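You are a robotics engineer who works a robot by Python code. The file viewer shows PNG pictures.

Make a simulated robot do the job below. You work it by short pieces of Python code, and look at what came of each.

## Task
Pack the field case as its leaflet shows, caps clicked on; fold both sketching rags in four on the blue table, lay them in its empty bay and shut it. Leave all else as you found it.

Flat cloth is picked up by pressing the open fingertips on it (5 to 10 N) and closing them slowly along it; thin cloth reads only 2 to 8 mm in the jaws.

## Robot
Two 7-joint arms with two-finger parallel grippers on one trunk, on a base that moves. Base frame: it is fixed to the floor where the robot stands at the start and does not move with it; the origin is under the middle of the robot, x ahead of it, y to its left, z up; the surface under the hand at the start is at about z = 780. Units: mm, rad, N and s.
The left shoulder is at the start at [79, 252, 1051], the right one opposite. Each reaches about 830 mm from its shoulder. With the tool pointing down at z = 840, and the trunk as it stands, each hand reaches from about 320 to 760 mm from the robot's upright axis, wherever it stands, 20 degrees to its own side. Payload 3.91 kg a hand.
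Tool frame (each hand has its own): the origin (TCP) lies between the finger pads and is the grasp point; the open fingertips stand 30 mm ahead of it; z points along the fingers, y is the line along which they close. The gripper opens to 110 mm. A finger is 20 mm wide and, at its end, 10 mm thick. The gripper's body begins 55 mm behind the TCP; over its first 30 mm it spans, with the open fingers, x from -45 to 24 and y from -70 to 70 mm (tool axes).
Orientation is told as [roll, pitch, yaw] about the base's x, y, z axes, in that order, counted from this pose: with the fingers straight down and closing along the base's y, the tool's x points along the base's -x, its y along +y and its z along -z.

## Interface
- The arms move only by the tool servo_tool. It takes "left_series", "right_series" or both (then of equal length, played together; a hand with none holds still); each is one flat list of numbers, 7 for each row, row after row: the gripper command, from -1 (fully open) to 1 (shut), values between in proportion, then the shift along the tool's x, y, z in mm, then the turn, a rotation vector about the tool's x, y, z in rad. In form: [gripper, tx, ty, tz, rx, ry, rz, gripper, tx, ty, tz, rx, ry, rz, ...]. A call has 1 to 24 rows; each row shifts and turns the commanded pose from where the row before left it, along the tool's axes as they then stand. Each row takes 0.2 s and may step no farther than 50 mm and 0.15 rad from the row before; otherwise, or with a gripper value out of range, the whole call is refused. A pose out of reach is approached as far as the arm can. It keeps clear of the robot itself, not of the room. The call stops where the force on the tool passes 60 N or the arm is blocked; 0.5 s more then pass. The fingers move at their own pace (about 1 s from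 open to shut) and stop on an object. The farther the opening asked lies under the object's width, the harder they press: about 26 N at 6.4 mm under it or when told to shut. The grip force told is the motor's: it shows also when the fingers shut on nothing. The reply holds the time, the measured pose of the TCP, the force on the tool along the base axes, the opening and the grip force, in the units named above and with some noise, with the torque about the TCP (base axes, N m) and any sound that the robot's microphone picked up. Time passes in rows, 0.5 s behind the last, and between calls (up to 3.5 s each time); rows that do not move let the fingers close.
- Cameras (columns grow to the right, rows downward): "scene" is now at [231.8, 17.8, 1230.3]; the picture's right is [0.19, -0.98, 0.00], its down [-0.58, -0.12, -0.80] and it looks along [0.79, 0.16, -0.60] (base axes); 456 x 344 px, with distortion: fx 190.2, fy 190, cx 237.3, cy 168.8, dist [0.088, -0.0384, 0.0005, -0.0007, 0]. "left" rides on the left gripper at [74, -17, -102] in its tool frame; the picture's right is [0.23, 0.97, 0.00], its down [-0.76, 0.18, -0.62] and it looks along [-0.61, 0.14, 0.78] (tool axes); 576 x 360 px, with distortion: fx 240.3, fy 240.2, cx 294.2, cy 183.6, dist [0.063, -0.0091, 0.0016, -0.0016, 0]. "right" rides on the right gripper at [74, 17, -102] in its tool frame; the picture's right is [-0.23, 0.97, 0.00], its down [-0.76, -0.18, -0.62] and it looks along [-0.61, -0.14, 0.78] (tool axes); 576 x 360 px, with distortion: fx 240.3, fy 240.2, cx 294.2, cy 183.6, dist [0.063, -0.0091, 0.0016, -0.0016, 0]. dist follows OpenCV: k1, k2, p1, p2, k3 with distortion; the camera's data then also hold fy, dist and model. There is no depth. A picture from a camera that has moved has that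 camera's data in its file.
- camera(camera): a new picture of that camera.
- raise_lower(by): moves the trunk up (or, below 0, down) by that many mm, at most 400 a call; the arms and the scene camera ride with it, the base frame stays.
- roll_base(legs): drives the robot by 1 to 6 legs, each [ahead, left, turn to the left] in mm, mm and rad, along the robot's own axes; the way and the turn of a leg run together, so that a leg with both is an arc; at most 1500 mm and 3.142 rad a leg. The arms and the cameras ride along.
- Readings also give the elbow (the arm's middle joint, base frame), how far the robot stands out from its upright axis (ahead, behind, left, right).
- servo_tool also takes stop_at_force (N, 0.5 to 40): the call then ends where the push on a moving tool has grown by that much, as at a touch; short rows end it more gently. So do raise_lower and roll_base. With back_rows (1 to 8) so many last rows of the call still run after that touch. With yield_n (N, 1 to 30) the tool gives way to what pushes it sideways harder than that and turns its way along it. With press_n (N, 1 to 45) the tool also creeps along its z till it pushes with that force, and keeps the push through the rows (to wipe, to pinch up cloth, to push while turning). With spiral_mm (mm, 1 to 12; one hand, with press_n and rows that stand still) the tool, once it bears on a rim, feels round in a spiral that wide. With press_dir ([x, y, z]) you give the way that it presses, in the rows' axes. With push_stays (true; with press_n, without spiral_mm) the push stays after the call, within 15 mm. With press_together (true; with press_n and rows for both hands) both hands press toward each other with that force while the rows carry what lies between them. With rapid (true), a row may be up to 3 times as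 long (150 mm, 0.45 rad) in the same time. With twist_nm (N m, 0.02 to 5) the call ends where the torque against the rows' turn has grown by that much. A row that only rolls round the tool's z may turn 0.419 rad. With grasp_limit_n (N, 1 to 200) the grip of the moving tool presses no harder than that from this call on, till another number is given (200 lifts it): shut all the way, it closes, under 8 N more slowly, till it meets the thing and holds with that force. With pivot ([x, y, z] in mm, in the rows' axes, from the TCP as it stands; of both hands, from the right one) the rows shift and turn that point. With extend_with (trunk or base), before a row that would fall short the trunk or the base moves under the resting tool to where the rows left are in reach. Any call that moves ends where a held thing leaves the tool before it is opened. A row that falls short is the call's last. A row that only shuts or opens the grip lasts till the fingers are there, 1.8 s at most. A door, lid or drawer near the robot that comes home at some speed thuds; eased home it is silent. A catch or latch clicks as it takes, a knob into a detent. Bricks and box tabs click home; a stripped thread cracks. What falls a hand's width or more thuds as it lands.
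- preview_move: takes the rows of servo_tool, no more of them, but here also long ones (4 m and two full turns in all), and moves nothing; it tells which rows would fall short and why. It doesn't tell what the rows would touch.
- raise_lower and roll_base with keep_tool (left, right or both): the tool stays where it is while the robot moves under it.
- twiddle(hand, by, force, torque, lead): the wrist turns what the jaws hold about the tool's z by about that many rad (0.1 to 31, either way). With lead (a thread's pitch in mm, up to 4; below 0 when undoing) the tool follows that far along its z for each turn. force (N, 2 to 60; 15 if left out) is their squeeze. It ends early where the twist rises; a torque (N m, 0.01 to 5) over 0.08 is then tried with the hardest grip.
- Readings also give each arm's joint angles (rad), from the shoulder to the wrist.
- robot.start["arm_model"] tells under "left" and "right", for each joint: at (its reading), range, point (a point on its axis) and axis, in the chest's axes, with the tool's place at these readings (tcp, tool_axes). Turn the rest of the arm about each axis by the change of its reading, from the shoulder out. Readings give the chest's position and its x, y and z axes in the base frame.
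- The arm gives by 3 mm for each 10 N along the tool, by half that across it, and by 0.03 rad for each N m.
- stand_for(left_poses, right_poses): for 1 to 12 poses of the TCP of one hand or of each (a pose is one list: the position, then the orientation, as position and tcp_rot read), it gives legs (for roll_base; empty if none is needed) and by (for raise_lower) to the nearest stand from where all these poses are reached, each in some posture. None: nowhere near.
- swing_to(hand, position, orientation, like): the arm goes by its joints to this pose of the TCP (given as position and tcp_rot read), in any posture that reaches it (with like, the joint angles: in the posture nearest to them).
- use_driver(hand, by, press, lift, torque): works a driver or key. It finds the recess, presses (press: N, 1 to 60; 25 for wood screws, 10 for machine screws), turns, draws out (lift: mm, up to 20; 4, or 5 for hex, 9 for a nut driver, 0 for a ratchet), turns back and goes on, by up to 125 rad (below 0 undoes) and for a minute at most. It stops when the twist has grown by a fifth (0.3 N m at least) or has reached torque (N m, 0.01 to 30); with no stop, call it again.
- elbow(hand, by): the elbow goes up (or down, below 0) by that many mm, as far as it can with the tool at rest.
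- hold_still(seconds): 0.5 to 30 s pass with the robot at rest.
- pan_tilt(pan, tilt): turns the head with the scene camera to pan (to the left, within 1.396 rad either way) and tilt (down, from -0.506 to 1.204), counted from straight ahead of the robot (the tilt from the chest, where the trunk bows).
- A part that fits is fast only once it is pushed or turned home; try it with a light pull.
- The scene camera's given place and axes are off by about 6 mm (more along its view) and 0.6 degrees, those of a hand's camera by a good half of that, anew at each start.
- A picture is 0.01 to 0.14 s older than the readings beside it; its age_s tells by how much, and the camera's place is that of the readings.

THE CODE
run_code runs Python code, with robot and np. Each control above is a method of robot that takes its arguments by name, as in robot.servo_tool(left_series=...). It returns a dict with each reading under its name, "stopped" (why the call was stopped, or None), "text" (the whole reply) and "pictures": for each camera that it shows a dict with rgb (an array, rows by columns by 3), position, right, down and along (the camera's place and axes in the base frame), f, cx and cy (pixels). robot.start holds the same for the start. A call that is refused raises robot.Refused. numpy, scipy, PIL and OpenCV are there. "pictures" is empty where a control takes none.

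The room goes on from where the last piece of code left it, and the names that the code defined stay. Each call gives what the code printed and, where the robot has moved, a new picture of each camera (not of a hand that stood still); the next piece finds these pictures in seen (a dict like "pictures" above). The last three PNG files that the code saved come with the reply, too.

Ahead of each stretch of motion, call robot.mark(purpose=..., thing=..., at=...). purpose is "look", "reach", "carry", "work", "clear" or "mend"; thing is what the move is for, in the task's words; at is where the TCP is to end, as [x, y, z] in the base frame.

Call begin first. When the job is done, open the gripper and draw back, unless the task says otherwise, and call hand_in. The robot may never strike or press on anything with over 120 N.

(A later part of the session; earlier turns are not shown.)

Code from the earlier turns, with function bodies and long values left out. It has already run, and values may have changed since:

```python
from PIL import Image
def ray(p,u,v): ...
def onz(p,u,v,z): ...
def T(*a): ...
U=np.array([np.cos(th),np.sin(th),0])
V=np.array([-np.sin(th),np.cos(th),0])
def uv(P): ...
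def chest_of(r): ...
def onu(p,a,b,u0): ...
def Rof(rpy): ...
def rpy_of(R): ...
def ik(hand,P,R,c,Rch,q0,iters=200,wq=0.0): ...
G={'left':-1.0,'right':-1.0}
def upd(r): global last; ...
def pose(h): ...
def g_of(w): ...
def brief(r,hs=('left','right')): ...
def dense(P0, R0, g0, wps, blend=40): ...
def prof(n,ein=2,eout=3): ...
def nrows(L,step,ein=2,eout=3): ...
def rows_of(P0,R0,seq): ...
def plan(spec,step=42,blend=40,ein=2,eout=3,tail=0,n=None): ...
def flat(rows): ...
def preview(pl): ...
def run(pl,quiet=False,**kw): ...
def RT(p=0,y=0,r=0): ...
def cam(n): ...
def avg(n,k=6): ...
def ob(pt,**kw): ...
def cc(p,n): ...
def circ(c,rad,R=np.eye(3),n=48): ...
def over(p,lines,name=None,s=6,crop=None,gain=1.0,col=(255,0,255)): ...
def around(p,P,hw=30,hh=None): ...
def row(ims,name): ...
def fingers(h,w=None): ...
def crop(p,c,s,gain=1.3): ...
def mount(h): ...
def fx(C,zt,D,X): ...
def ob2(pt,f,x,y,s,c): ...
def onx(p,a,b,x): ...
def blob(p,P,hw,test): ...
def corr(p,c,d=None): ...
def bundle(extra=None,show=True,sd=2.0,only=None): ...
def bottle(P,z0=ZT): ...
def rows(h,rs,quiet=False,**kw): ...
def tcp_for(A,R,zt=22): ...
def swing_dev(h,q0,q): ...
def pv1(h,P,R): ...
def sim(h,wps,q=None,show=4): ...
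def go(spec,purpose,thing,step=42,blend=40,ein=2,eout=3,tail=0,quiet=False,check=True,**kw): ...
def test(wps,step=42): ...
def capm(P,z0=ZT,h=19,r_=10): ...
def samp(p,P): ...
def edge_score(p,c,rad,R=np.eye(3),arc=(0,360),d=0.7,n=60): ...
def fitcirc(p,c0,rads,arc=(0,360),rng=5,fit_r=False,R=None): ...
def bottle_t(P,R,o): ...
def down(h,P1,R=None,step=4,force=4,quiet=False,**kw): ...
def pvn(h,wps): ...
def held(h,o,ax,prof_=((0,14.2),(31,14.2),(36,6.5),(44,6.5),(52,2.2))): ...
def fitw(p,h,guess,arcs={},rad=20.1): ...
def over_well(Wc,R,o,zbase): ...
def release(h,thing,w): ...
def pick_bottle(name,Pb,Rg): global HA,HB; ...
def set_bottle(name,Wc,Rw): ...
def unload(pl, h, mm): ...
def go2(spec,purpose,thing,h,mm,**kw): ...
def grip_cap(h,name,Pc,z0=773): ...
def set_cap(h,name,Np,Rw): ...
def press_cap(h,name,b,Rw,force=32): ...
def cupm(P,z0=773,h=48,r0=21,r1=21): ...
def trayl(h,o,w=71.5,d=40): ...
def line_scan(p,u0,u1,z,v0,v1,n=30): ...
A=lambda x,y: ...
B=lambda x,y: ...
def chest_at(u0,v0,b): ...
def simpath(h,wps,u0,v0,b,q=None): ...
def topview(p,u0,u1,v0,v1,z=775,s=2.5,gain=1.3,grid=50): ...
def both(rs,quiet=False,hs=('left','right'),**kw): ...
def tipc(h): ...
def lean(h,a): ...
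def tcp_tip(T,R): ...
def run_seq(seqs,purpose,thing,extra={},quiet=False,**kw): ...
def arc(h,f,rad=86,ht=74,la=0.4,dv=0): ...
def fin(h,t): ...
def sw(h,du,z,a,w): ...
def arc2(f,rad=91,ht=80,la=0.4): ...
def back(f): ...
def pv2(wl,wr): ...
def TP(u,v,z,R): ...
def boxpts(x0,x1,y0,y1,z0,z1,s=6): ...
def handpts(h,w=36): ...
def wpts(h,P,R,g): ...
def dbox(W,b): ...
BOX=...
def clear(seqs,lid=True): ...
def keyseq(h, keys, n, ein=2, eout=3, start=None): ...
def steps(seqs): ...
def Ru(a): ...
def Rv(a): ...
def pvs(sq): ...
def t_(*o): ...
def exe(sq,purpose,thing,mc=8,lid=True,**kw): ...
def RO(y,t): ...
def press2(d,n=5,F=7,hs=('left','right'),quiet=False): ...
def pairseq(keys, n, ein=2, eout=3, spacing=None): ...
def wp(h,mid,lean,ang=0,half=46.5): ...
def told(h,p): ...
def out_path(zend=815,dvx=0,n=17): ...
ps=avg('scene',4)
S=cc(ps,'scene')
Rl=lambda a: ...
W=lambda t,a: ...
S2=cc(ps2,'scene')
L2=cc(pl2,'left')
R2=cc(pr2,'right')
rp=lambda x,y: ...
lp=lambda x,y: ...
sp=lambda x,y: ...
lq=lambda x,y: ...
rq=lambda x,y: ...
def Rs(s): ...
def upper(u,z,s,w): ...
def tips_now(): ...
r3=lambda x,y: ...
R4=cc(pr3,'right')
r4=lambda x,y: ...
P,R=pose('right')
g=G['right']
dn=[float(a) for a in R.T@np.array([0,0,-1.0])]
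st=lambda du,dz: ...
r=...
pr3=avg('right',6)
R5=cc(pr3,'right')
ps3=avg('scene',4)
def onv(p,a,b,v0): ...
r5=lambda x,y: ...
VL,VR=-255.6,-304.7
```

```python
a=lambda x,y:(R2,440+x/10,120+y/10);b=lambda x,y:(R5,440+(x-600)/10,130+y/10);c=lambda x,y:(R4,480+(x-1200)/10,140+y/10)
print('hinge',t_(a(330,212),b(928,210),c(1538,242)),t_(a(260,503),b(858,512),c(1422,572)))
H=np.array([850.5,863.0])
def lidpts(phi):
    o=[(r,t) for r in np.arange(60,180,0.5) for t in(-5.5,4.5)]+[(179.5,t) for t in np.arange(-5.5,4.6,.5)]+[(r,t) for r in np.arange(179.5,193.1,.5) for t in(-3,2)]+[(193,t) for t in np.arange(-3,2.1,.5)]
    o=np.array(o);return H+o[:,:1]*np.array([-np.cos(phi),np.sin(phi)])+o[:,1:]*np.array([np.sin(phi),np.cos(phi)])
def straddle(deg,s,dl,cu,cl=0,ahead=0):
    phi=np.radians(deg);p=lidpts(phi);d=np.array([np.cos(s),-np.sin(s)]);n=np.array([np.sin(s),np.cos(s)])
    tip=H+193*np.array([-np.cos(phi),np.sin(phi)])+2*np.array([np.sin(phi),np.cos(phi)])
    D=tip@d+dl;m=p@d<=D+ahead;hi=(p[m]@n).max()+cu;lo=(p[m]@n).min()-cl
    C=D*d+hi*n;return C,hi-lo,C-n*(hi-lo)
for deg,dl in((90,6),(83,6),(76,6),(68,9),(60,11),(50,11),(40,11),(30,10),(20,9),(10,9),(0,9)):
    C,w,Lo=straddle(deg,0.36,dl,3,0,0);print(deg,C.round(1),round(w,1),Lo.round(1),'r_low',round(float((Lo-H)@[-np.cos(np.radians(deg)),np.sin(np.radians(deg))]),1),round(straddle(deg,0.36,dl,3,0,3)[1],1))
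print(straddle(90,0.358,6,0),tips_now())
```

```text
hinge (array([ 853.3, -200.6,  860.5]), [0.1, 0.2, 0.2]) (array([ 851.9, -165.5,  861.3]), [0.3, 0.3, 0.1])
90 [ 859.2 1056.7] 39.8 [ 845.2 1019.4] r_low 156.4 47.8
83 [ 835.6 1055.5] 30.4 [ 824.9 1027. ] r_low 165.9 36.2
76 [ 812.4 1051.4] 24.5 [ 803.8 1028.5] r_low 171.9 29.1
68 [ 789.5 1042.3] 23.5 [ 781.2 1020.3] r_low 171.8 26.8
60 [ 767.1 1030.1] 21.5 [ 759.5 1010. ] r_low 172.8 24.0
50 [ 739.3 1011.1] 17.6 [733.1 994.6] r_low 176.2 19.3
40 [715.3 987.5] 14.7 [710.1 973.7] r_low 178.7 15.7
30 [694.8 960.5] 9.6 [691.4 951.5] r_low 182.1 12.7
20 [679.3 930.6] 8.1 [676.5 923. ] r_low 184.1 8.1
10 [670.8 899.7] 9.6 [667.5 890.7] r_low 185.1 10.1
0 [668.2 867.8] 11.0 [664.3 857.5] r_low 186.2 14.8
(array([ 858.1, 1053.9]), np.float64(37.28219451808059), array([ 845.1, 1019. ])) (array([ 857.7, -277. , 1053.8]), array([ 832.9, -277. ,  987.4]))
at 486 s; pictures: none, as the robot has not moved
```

```python
H=np.array([851.5,861.5]);RTAB=194.6;RLID=181
def lidpts(phi):
    o=[(r,t) for r in np.arange(60,RLID+.1,0.5) for t in(-5,5)]+[(RLID,t) for t in np.arange(-5,5.1,.5)]+[(r,t) for r in np.arange(RLID,RTAB+.1,.4) for t in(-2.5,2.5)]+[(RTAB,t) for t in np.arange(-2.5,2.6,.5)]
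    o=np.array(o);return H+o[:,:1]*np.array([-np.cos(phi),np.sin(phi)])+o[:,1:]*np.array([np.sin(phi),np.cos(phi)])
def straddle(deg,s,dl,cu,cl=0,ahead=0):
    phi=np.radians(deg);p=lidpts(phi);d=np.array([np.cos(s),-np.sin(s)]);n=np.array([np.sin(s),np.cos(s)])
    tip=H+RTAB*np.array([-np.cos(phi),np.sin(phi)])+2.5*np.array([np.sin(phi),np.cos(phi)])
    D=tip@d+dl;m=p@d<=D+ahead;hi=(p[m]@n).max()+cu;lo=(p[m]@n).min()-cl
    C=D*d+hi*n;return C,hi-lo,C-n*(hi-lo)
s0=0.36
print(straddle(89.4,s0,6.1,0))
degs=89.4-(89.4-76)*prof(9,1,1);ws=[65,60,55,50,45,41,37,33,29]
seq=[upper(*straddle(dg,s0,6.1,-0.5)[0],s0,w) for dg,w in zip(degs,ws)]
seq+=[seq[-1]]
print(np.round(degs,1),[round(straddle(dg,s0,6.1,0)[1],1) for dg in degs])
r=exe({'right':seq},'work','lid of the field case',lid=False,press_n=4,press_dir=dn)
print(tips_now())
pr3=avg('right',6);R6=cc(pr3,'right')
crop(R6,(200,60,400,240),6,1.9).save('r.png')
```

```text
(array([ 857.7, 1054. ]), np.float64(36.36626781498967), array([ 844.9, 1019.9]))
[88.6 86.9 85.2 83.5 81.9 80.2 78.5 76.8 76. ] [np.float64(34.9), np.float64(32.4), np.float64(30.0), np.float64(28.0), np.float64(26.5), np.float64(25.0), np.float64(23.6), np.float64(22.5), np.float64(21.6)]
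{'shelf': (46.2, 3, 'right')} {'right': (5.3, 0.003)}
t=488.6 stopped=stopped in row 10 (right hand): the held thing left the tool; the commanded pose is now the measured one
 right uvz=[ 778.3 -277.7 1037.7] rot=[-1.194, 0.002, 1.579] F=[-2.2, -1.2, 1.3] w=27.3 gf=4.1 q=[2.13, 0.27, -1.8, 1.53, 0.44, -1.18, 0.07]
 right joints allow a turn about the tool's z of: [4.189, -3.665] | stopped in row 10 (right hand): the held thing left the tool; the commanded pose is now the measured one
(array([ 811.2, -277.4, 1039.4]), array([ 801.2, -277.6, 1014. ]))
at 489 s; pictures: scene, right, r.png
```

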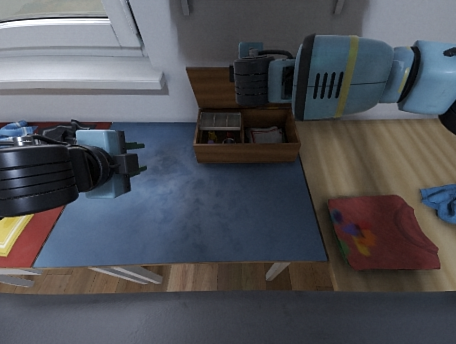

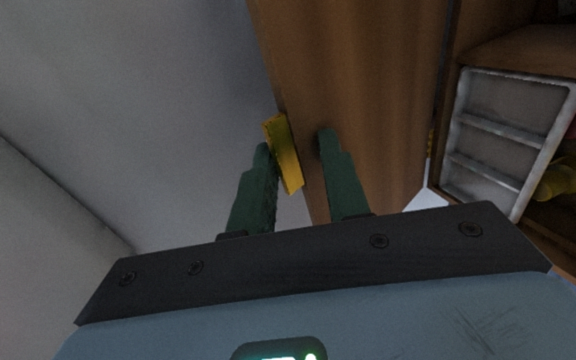

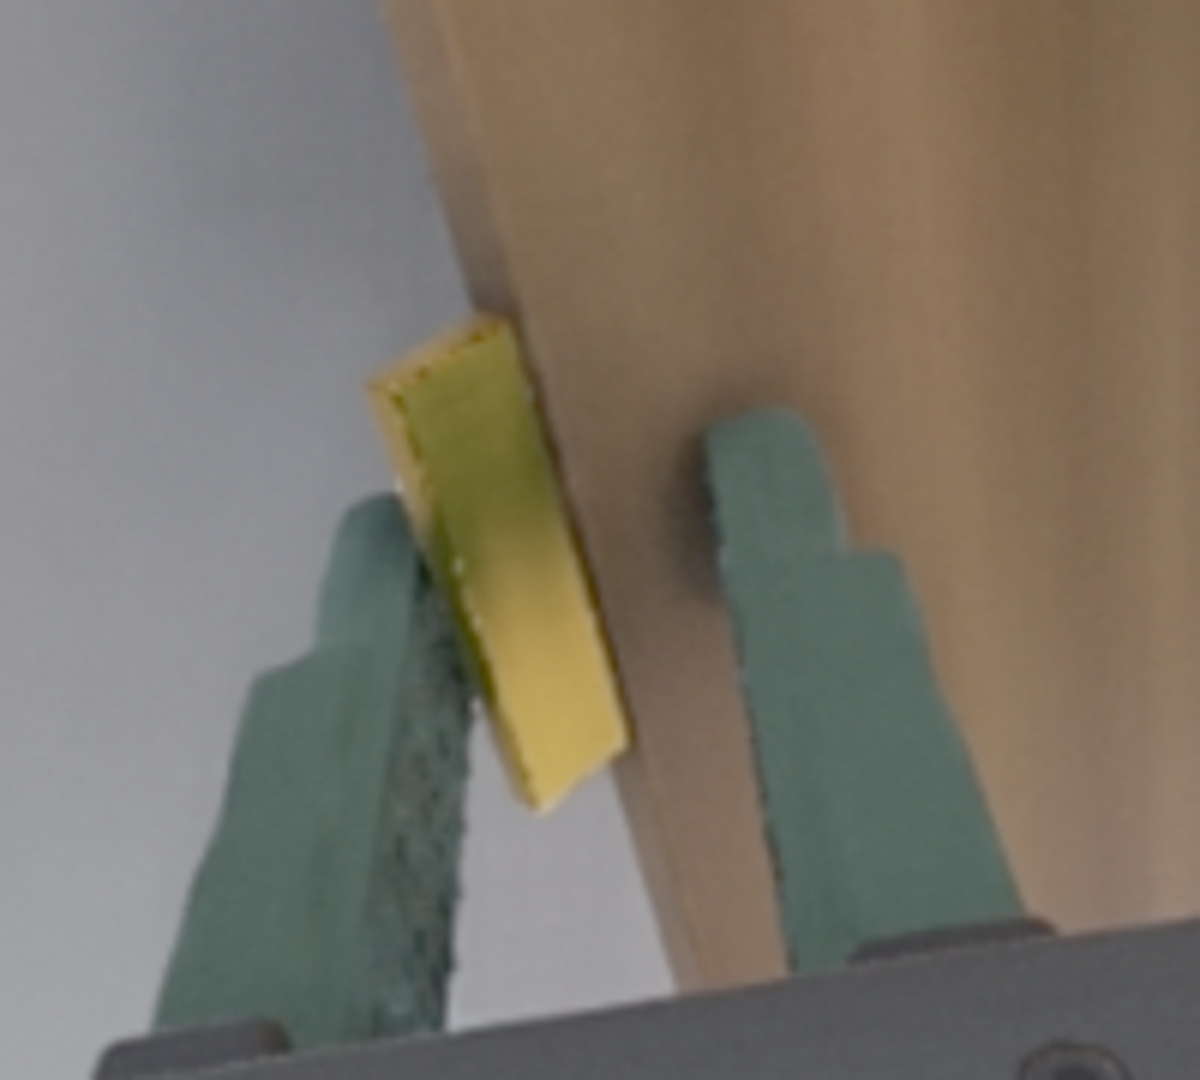

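```python
ps4=avg('scene',8);S4=cc(ps4,'scene');pl4=avg('left',6);L4=cc(pl4,'left');S3=cc(ps3,'scene')
row([crop(S2,(180,95,315,175),6,1.6),crop(S4,(180,95,315,175),6,1.6)],'s.png')
row([crop(L2,(230,80,400,250),4.5,1.6),crop(L4,(230,80,400,250),4.5,1.6)],'l.png')
crop(R6,(380,0,576,240),4,2.0).save('r.png')
r6=lambda x,y:(R6,200+x/6,60+y/6)
print(uv(onv(*r6(540,814),VL)),uv(onv(*r6(398,402),VR)),uv(onv(*r6(629,745),VL)),uv(onv(*r6(366,385),VR)))
print(uv(S2['position']),uv(S4['position']),uv(L2['position']),uv(L4['position']))
```

```text
[ 793.9 -255.6 1042.9] [ 792.6 -304.7 1043.7] [ 798.4 -255.6 1030.4] [ 798.3 -304.7 1045. ]
[ 277.  -242.1 1291.2] [ 276.7 -242.2 1290.9] [ 460.5   56.8 1023. ] [ 460.4   56.6 1023.3]
at 489 s; pictures: s.png, l.png, r.png
```

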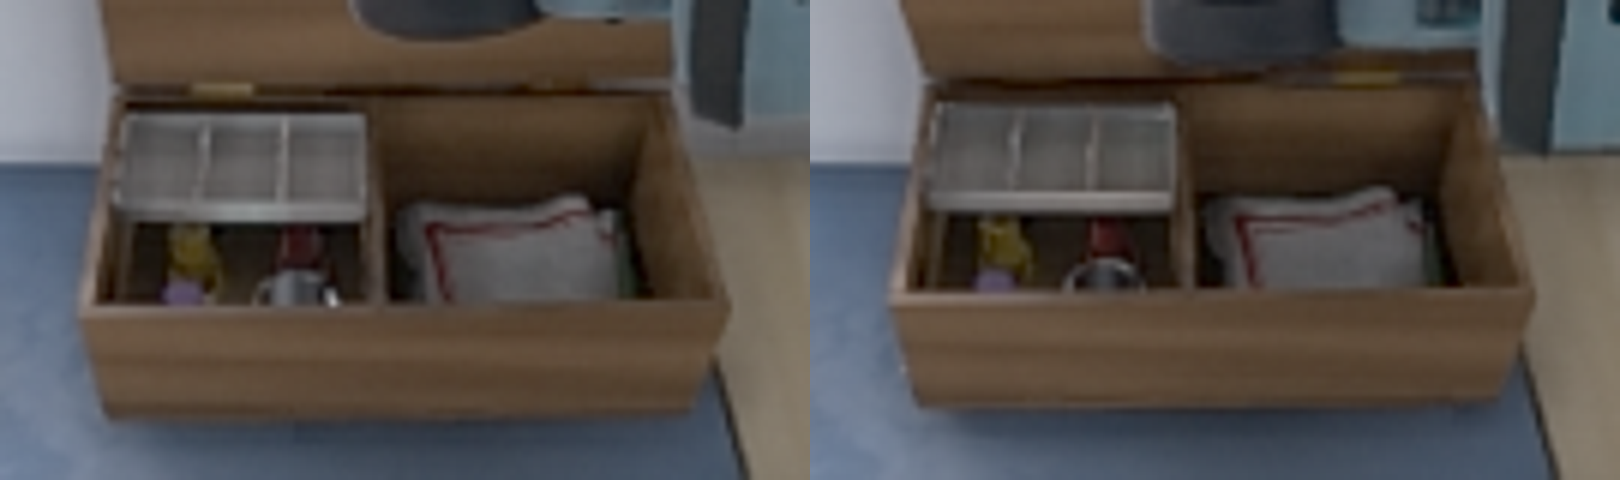

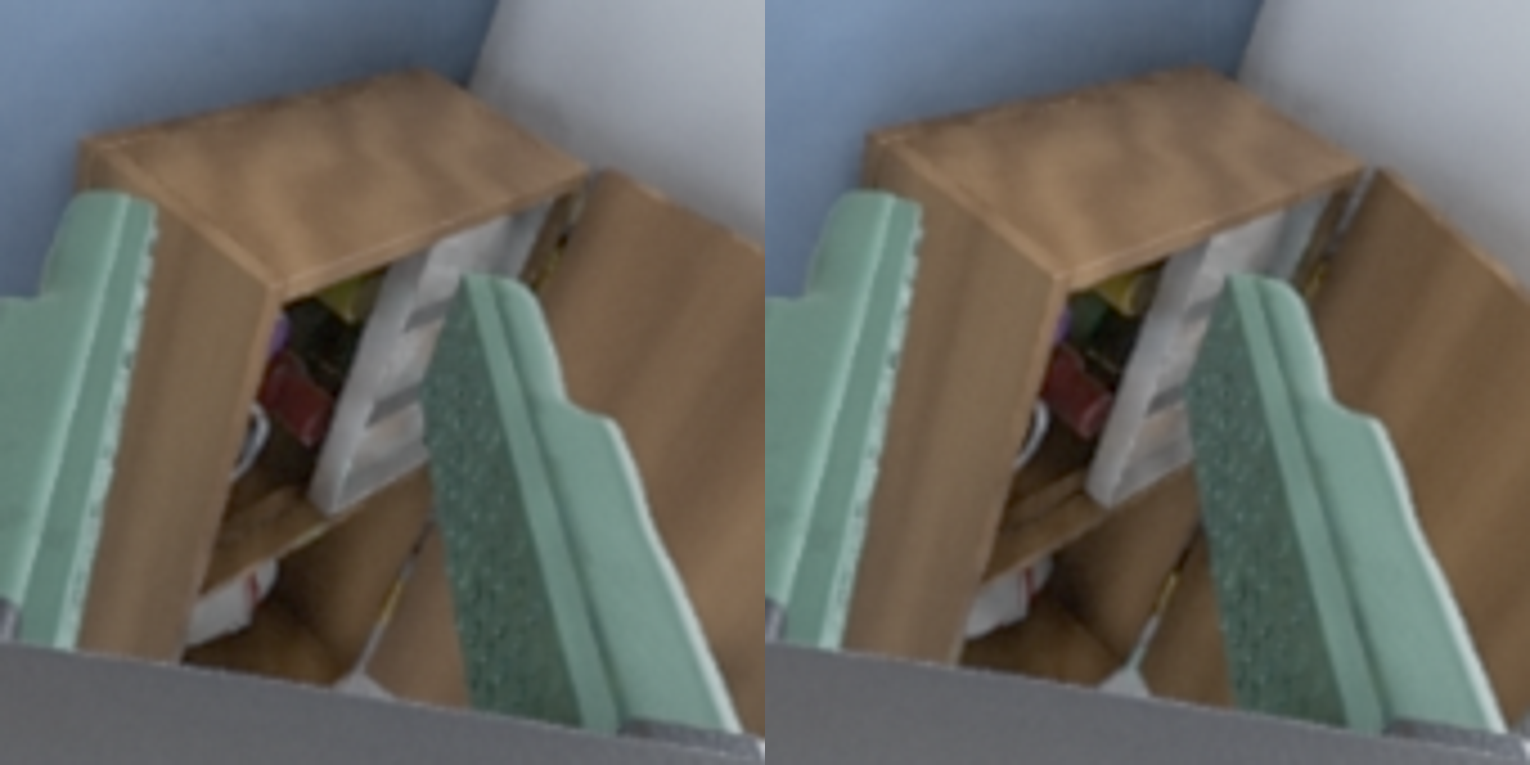

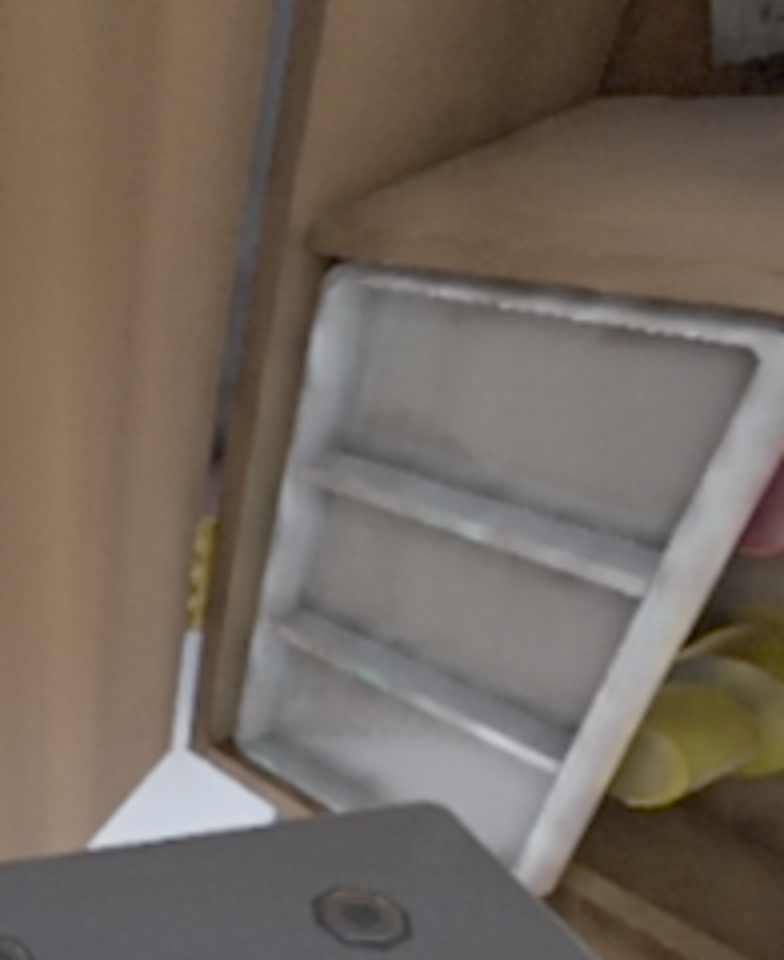

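```python
o=lambda x,y:(S2,180+x/6,95+y/6);n_=lambda x,y:(S4,180+(x-810)/6,95+y/6)
print('front top corners before',uv(onz(*o(79,317),859)),uv(onz(*o(731,313),859)))
print('front top corners now   ',uv(onz(*n_(889,305),859)),uv(onz(*n_(1535,302),859)))
print('front bottom before',uv(onz(*o(106,420),775)),uv(onz(*o(690,413),775)))
print('front bottom now   ',uv(onz(*n_(917,408),775)),uv(onz(*n_(1497,401),775)))
q=lambda x,y:(R6,380+x/4,y/4)
print('hinge pin now',uv(onz(*q(208,518),861)),uv(onz(*q(196,630),861)))
print('left cam corner',uv(onz(L2,230+275/4.5,80+288/4.5,859)),uv(onz(L4,230+(1058-765)/4.5,80+281/4.5,859)))
```

```text
front top corners before [ 666.8 -111.1  859. ] [ 667.3 -439.1  859. ]
front top corners now    [ 674.7 -110.1  859. ] [ 674.5 -437.6  859. ]
front bottom before [ 665.  -110.5  775. ] [ 667.9 -439.6  775. ]
front bottom now    [ 673.2 -110.2  775. ] [ 676.2 -439.5  775. ]
hinge pin now [ 861.3 -201.6  861. ] [ 859.8 -165.4  861. ]
left cam corner [ 673.6 -108.1  859. ] [ 681.4 -108.2  859. ]
at 489 s; pictures: none, as the robot has not moved
```

```python
H=np.array([860,861.5]);s0=0.37
print(straddle(70.6,s0,14,0),tips_now())
DL=lambda dg:float(np.interp(dg,[0,20,35,50,70.6],[8.5,9,11,13,14]))
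def lid_pose(dg,play=6,s=s0,drop=0):
    C,w,Lo=straddle(dg,s,DL(dg),play,0,0)
    w2=max(straddle(dg,s,DL(dg),play,0,3)[1],15);n=np.array([np.sin(s),np.cos(s)])
    Cu=Lo+n*w2
    return upper(Cu[0],Cu[1]-drop,s,w2),w2
degs=70.6-(70.6-13)*prof(13,2,3)
seq=[lid_pose(dg)[0] for dg in degs];print(np.round(degs),[round(lid_pose(dg)[1],1) for dg in degs])
BOX0=dict(BOX);BOX={k:((v[0]+8,v[1]+8)+tuple(v[2:]) if k!='shelf' else v) for k,v in BOX0.items()}
r=exe({'right':seq},'work','lid of the field case',lid=False)
print(tips_now())
pr3=avg('right',6);R7=cc(pr3,'right');ps4=avg('scene',6);S5=cc(ps4,'scene');L5=cc(avg('left',6),'left')
crop(R7,(200,40,440,240),5,1.7).save('r.png')
crop(L5,(180,80,400,250),5,1.5).save('l.png')
```

```text
(array([ 810.8, 1040.8]), np.float64(27.735009157647255), array([ 800.7, 1015. ])) (array([ 811.2, -277.4, 1039.4]), array([ 801.2, -277.6, 1014. ]))
[69. 65. 60. 54. 49. 43. 38. 32. 27. 21. 17. 14. 13.] [np.float64(35.5), np.float64(32.3), np.float64(28.4), np.float64(25.4), np.float64(22.6), np.float64(20.1), np.float64(18.0), np.float64(16.2), 15, 15, 15, 15, 15]
{'front': (31.5, 12, 'right'), 'leftpart': (31.5, 12, 'right'), 'shelf': (55.3, 0, 'right')} {'right': (18.2, 0.011)}
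t=492.2 stopped=None
 right uvz=[ 653.3 -277.3  917.2] rot=[-1.201, -0.002, 1.576] F=[-1.0, -0.7, -2.3] w=14.7 gf=0.9 q=[1.94, 0.3, -1.95, 1.9, 0.14, -1.51, 0.36]
 right joints allow a turn about the tool's z of: [4.014, -4.014]
(array([ 683.9, -277.1,  913.2]), array([ 678.6, -277.1,  899.5]))
at 492 s; pictures: scene, right, r.png, l.png
```

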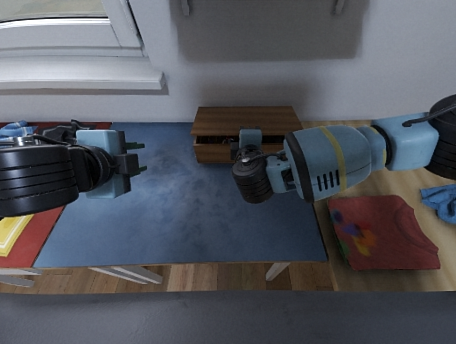

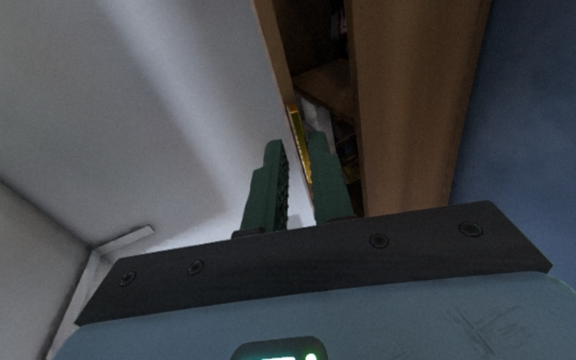

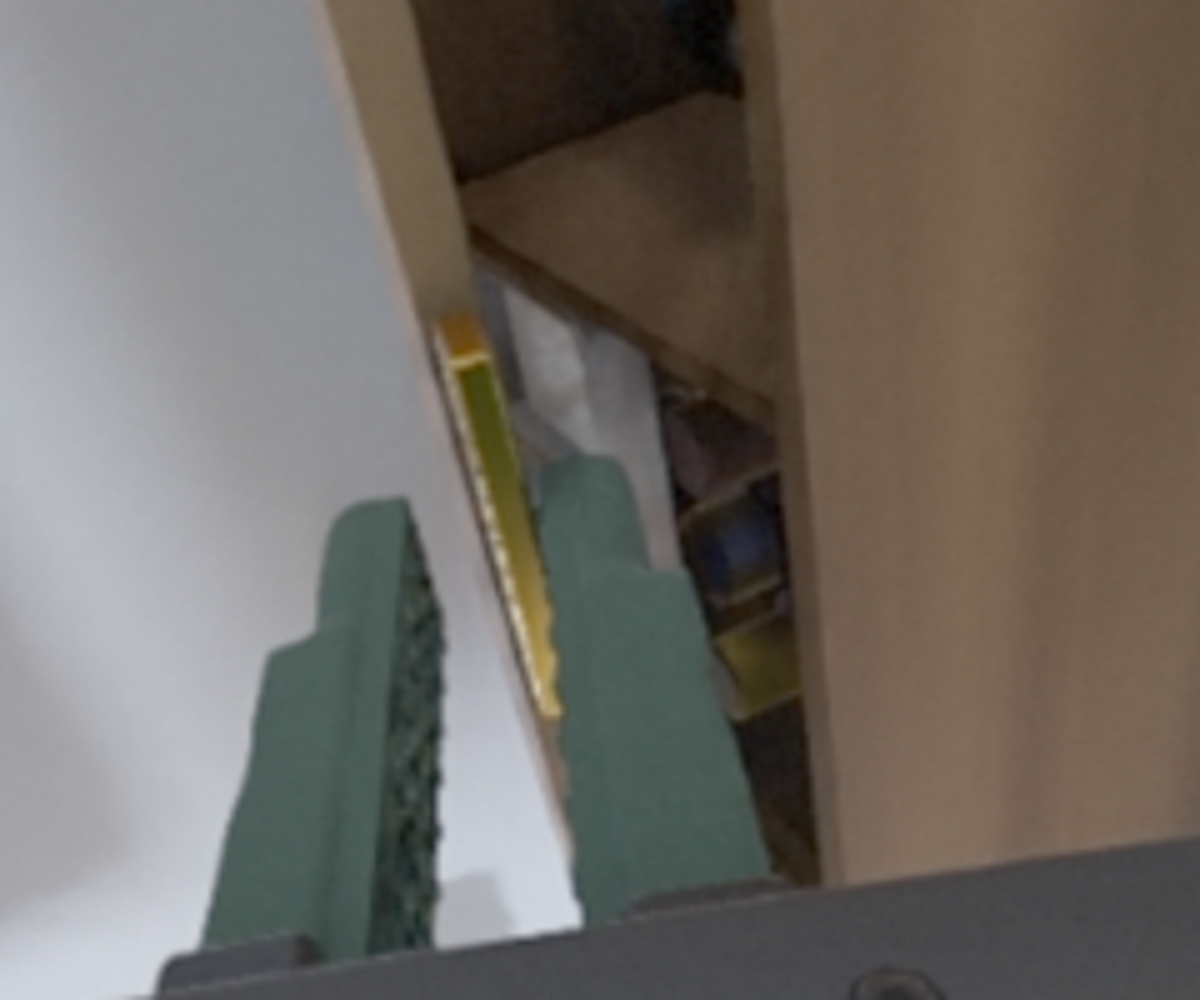

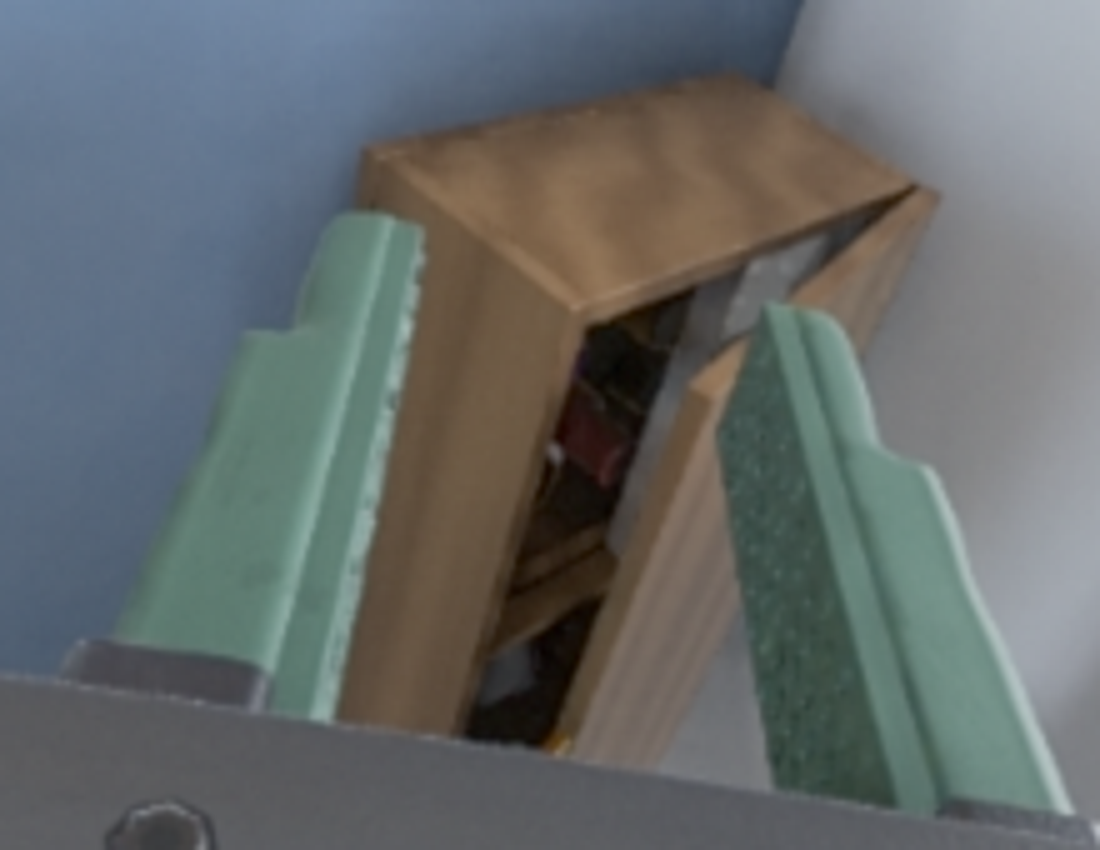

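```python
r7=lambda x,y:(R7,200+x/5,40+y/5)
print('tab tip lower right',uv(onv(*r7(488,360),VR)),'upper right',uv(onv(*r7(453,362),VR)),'upper left',uv(onv(*r7(546,716),VL)),'root',uv(onv(*r7(472,315),VR)))
print('front wall top outer edge',[uv(onz(*r7(x,y),859)) for x,y in[(776,20),(800,400),(834,880)]])
for dg in(8,4,2,0,-1,-2):
    (P,R,g),w=lid_pose(dg);T=uv(P+R[:,2]*30);n=np.array([np.sin(s0),0,np.cos(s0)]);print(dg,(T+n*w/2).round(1),(T-n*w/2).round(1),w)
```

```text
tab tip lower right [ 670.3 -304.7  904.5] upper right [ 673.1 -304.7  907.5] upper left [ 672.5 -255.6  907.3] root [ 683.5 -304.7  901.2]
front wall top outer edge [array([ 686.3, -321.8,  859. ]), array([ 685.9, -277. ,  859. ]), array([ 685.6, -182.1,  859. ])]
8 [ 679.4 -277.5  897.4] [ 674.  -277.5  883.4] 15
4 [ 677.8 -277.5  884. ] [ 672.3 -277.5  870. ] 15
2 [ 677.3 -277.5  877.3] [ 671.9 -277.5  863.3] 15
0 [ 677.1 -277.5  870.6] [ 671.6 -277.5  856.6] 15.001021911609769
-1 [ 677.2 -277.5  867.5] [ 671.6 -277.5  853.2] 15.3144846689097
-2 [ 677.3 -277.5  864.3] [ 671.7 -277.5  849.8] 15.480463971161953
at 492 s; pictures: none, as the robot has not moved
```

```python
degs=[11,8,5,2.8,1.2,0.1,-0.7]
seq=[lid_pose(dg)[0] for dg in degs];seq=[(P+0.7*U,R,G['right']) for P,R,g in seq]
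r=exe({'right':seq},'work','lid of the field case',lid=False,mc=3)
print(tips_now())
P,R=pose('right');g=G['right'];dn=[float(a) for a in R.T@np.array([0,0,-1.0])]
st=lambda du,dz:[g]+[float(a) for a in R.T@(du*U+np.array([0,0,dz]))]+[0,0,0]
pr3=avg('right',6);R8=cc(pr3,'right');L6=cc(avg('left',6),'left')
crop(R8,(200,40,440,240),5,1.7).save('r.png')
crop(L6,(180,80,400,250),5,1.5).save('l.png')
```

```text
{'front': (9.1, 4, 'right'), 'leftpart': (9.1, 4, 'right')} {'right': (10.1, 0.006)}
t=493.8 stopped=None
 right uvz=[ 647.5 -277.5  873.2] rot=[-1.202, 0.0, 1.567] F=[-0.1, -0.8, -0.4] w=14.5 gf=0.0 q=[1.86, 0.27, -2.01, 1.84, 0.07, -1.51, 0.42]
 right joints allow a turn about the tool's z of: [4.014, -4.014] | heard: thud
(array([ 678.1, -277.6,  869.1]), array([ 672.8, -277.6,  855.6]))
at 494 s; pictures: scene, right, r.png, l.png
```

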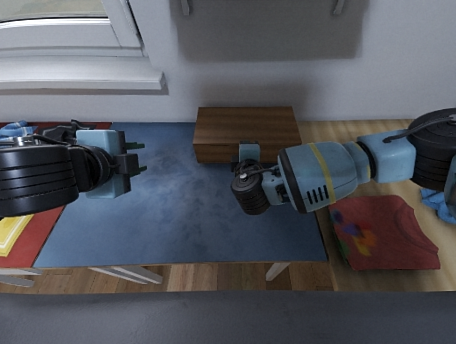

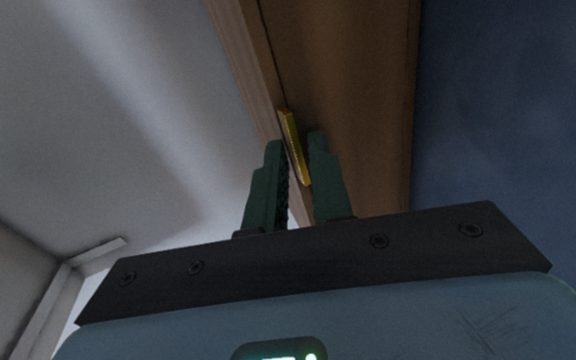

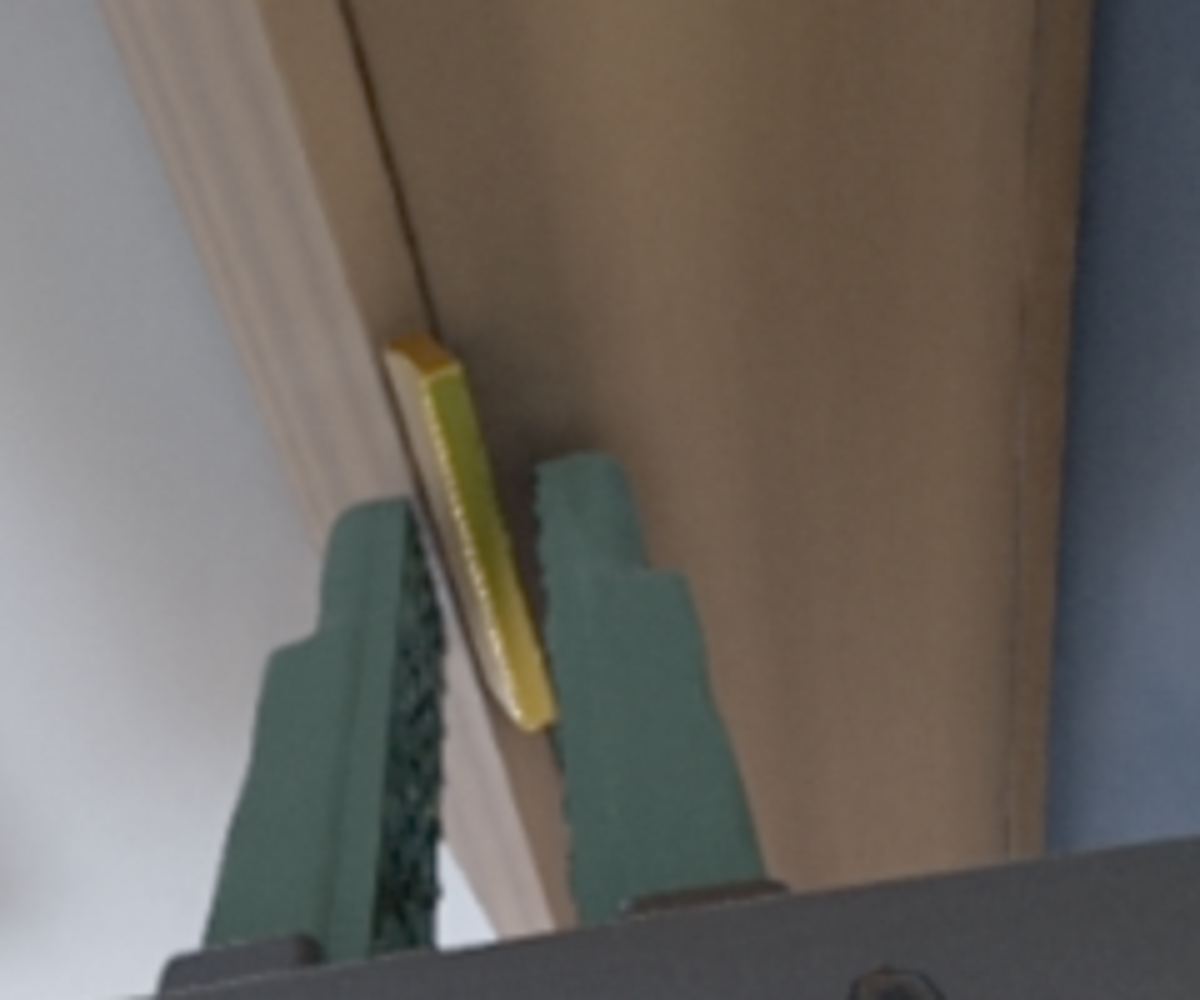

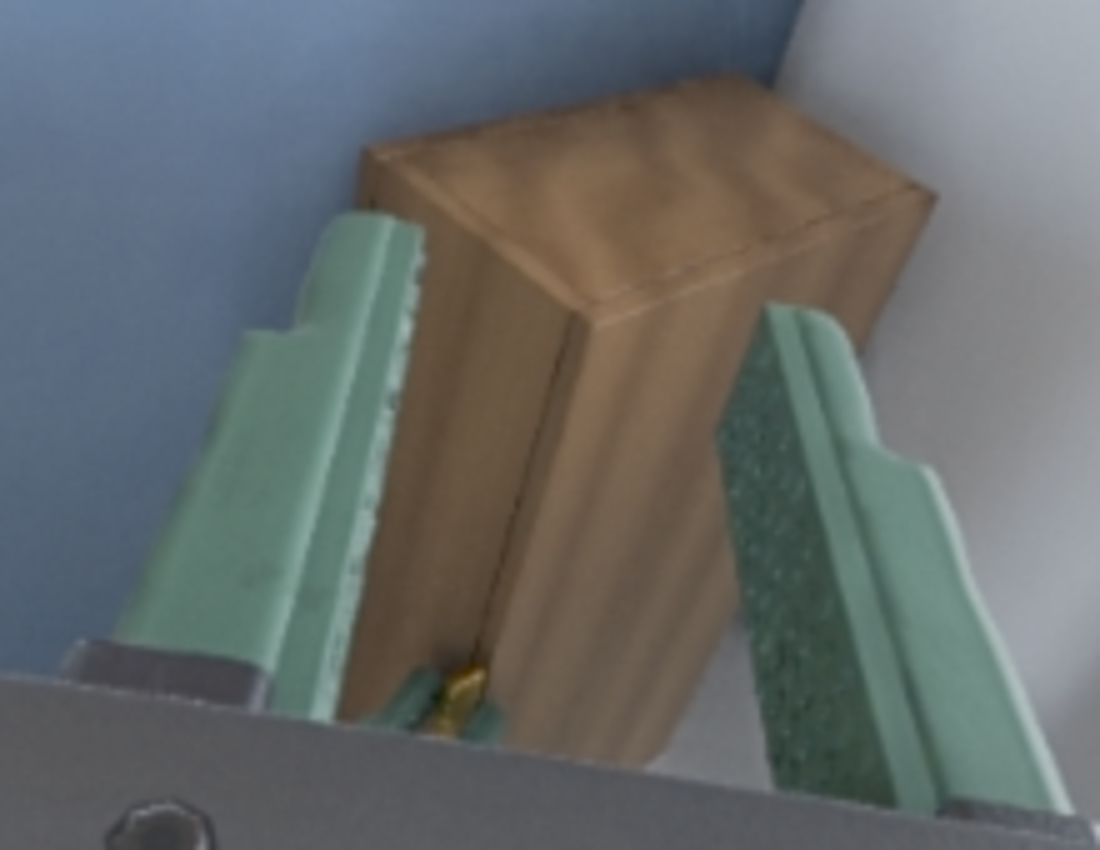

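```python
robot.mark(purpose='work',thing='lid of the field case',at=[float(a) for a in P-np.array([0,0,5])])
r=rows('right',[st(0,-3),st(0,0),st(0,0),st(0,0)],press_n=10,press_dir=dn);print(tips_now())
R9=cc(avg('right',6),'right')
row([crop(R8,(240,20,340,200),6,1.7),crop(R9,(240,20,340,200),6,1.7)],'r.png')
```

```text
t=494.8 stopped=None
 right uvz=[ 646.8 -277.3  870.9] rot=[-1.222, 0.0, 1.566] F=[-2.8, -3.3, 11.1] w=16.6 gf=5.0 q=[1.85, 0.27, -2.01, 1.83, 0.04, -1.52, 0.42]
 right joints allow a turn about the tool's z of: [4.014, -4.014]
(array([ 677.8, -277.5,  868.4]), array([ 672.1, -277.5,  852.8]))
at 495 s; pictures: scene, r.png
```

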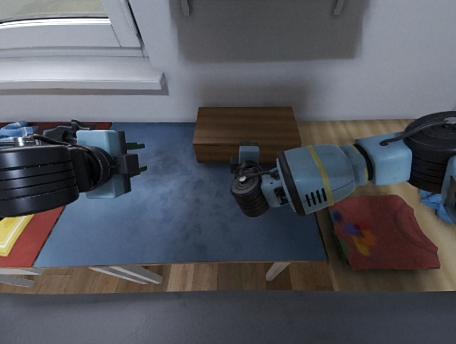

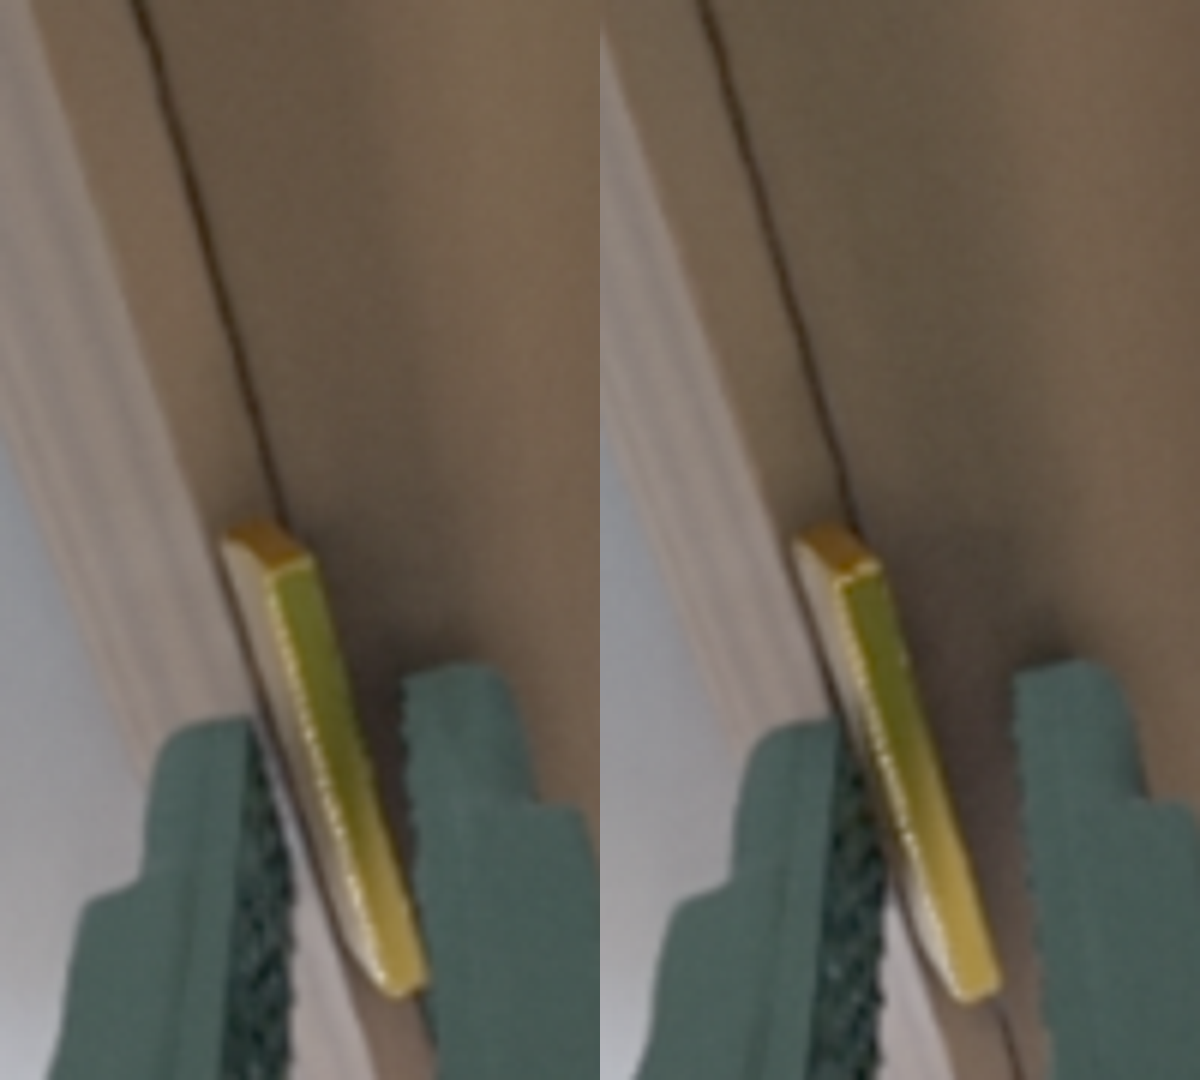

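```python
P,R=pose('right');t=np.array(uv(tipc('right')));tl=np.array(uv(tipc('left')))
sq={'right':keyseq('right',[(0.06,(t[0]-2,t[1],t[2]+2),None,30),(0.3,(t[0]-35,t[1]-2,t[2]+14),None,55),(1,(560,-440,950),Rs(0.62),110)],11,2,3),
    'left':keyseq('left',[(1,tuple(tl),None,110)],11,2,3)}
r=exe(sq,'clear','lid of the field case',lid=False,mc=3)
ps=avg('scene',8);S=cc(ps,'scene')
crop(S,(0,0,456,344),3,1.3).save('s.png')
crop(cc(avg('right',6),'right'),(0,0,576,360),2,1.5).save('r.png')
st0=robot.start['pictures']['scene']['rgb'];Image.fromarray(np.asarray(st0,np.uint8)).resize((1140,860),Image.BICUBIC).save('start.png')
```

```text
{'front': (11.8, 0, 'right'), 'leftpart': (11.8, 0, 'right')} {'right': (40.5, 0.046), 'left': (0.0, 0.0)}
NOT RUN: right hand would fall short: row 11 (row 11: joint 4 at its end (1 is at the shoulder); short by 7.0 mm and 0.0 rad; the last pose is in reach with the trunk moved by 50.0 mm; with extend_with the robot looks for a place from which the rows are in reach)
Traceback (most recent call last):
  File "code208", line 4, in <module>
    r=exe(sq,'clear','lid of the field case',lid=False,mc=3)
  File "code123", line 5, in exe
    return run_seq(sq,purpose,thing,**kw)
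  File "code93", line 13, in run_seq
    if not t.startswith('every'): print('NOT RUN:',t); raise RuntimeError('preview')
                                                       ^^^^^^^^^^^^^^^^^^^^^^^^^^^^^
RuntimeError: preview
at 495 s; pictures: scene
```

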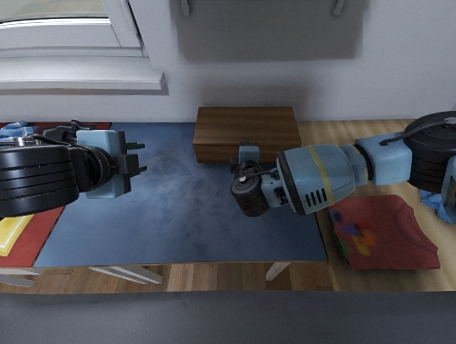

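```python
sq={'right':keyseq('right',[(0.06,(t[0]-2,t[1],t[2]+2),None,30),(0.3,(t[0]-35,t[1]-2,t[2]+14),None,55),(1,(565,-400,925),Rs(0.72),110)],10,2,3),
    'left':keyseq('left',[(1,tuple(tl),None,110)],10,2,3)}
r=exe(sq,'clear','lid of the field case',lid=False,mc=3)
ps=avg('scene',8);S=cc(ps,'scene')
crop(S,(0,0,456,344),3,1.3).save('s.png')
crop(cc(avg('right',6),'right'),(0,0,576,360),2,1.5).save('r.png')
st0=robot.start['pictures']['scene']['rgb'];Image.fromarray(np.asarray(st0,np.uint8)).resize((1140,860),Image.BICUBIC).save('start.png')
```

```text
{'front': (12.2, 0, 'right'), 'leftpart': (12.2, 0, 'right')} {'right': (33.3, 0.071), 'left': (0.0, 0.0)}
t=497.8 stopped=None
 right uvz=[ 544.8 -400.3  940.7] rot=[-0.829, -0.004, 1.571] F=[0.0, -0.2, -0.6] w=109.8 gf=0.0 q=[2.05, 0.76, -1.87, 2.42, 0.53, -1.51, 0.22]
 left uvz=[538.4 -18.3 971. ] rot=[0.801, -0.037, -1.604] F=[-0.2, 0.8, 0.2] w=110.0 gf=0.0 q=[1.87, 1.08, -1.55, 2.51, 0.63, -1.41, -0.09]
 left joints allow a turn about the tool's z of: [3.316, -4.712] | right joints allow a turn about the tool's z of: [4.538, -3.84]
at 498 s; pictures: scene, right, left, s.png, r.png, start.png
```

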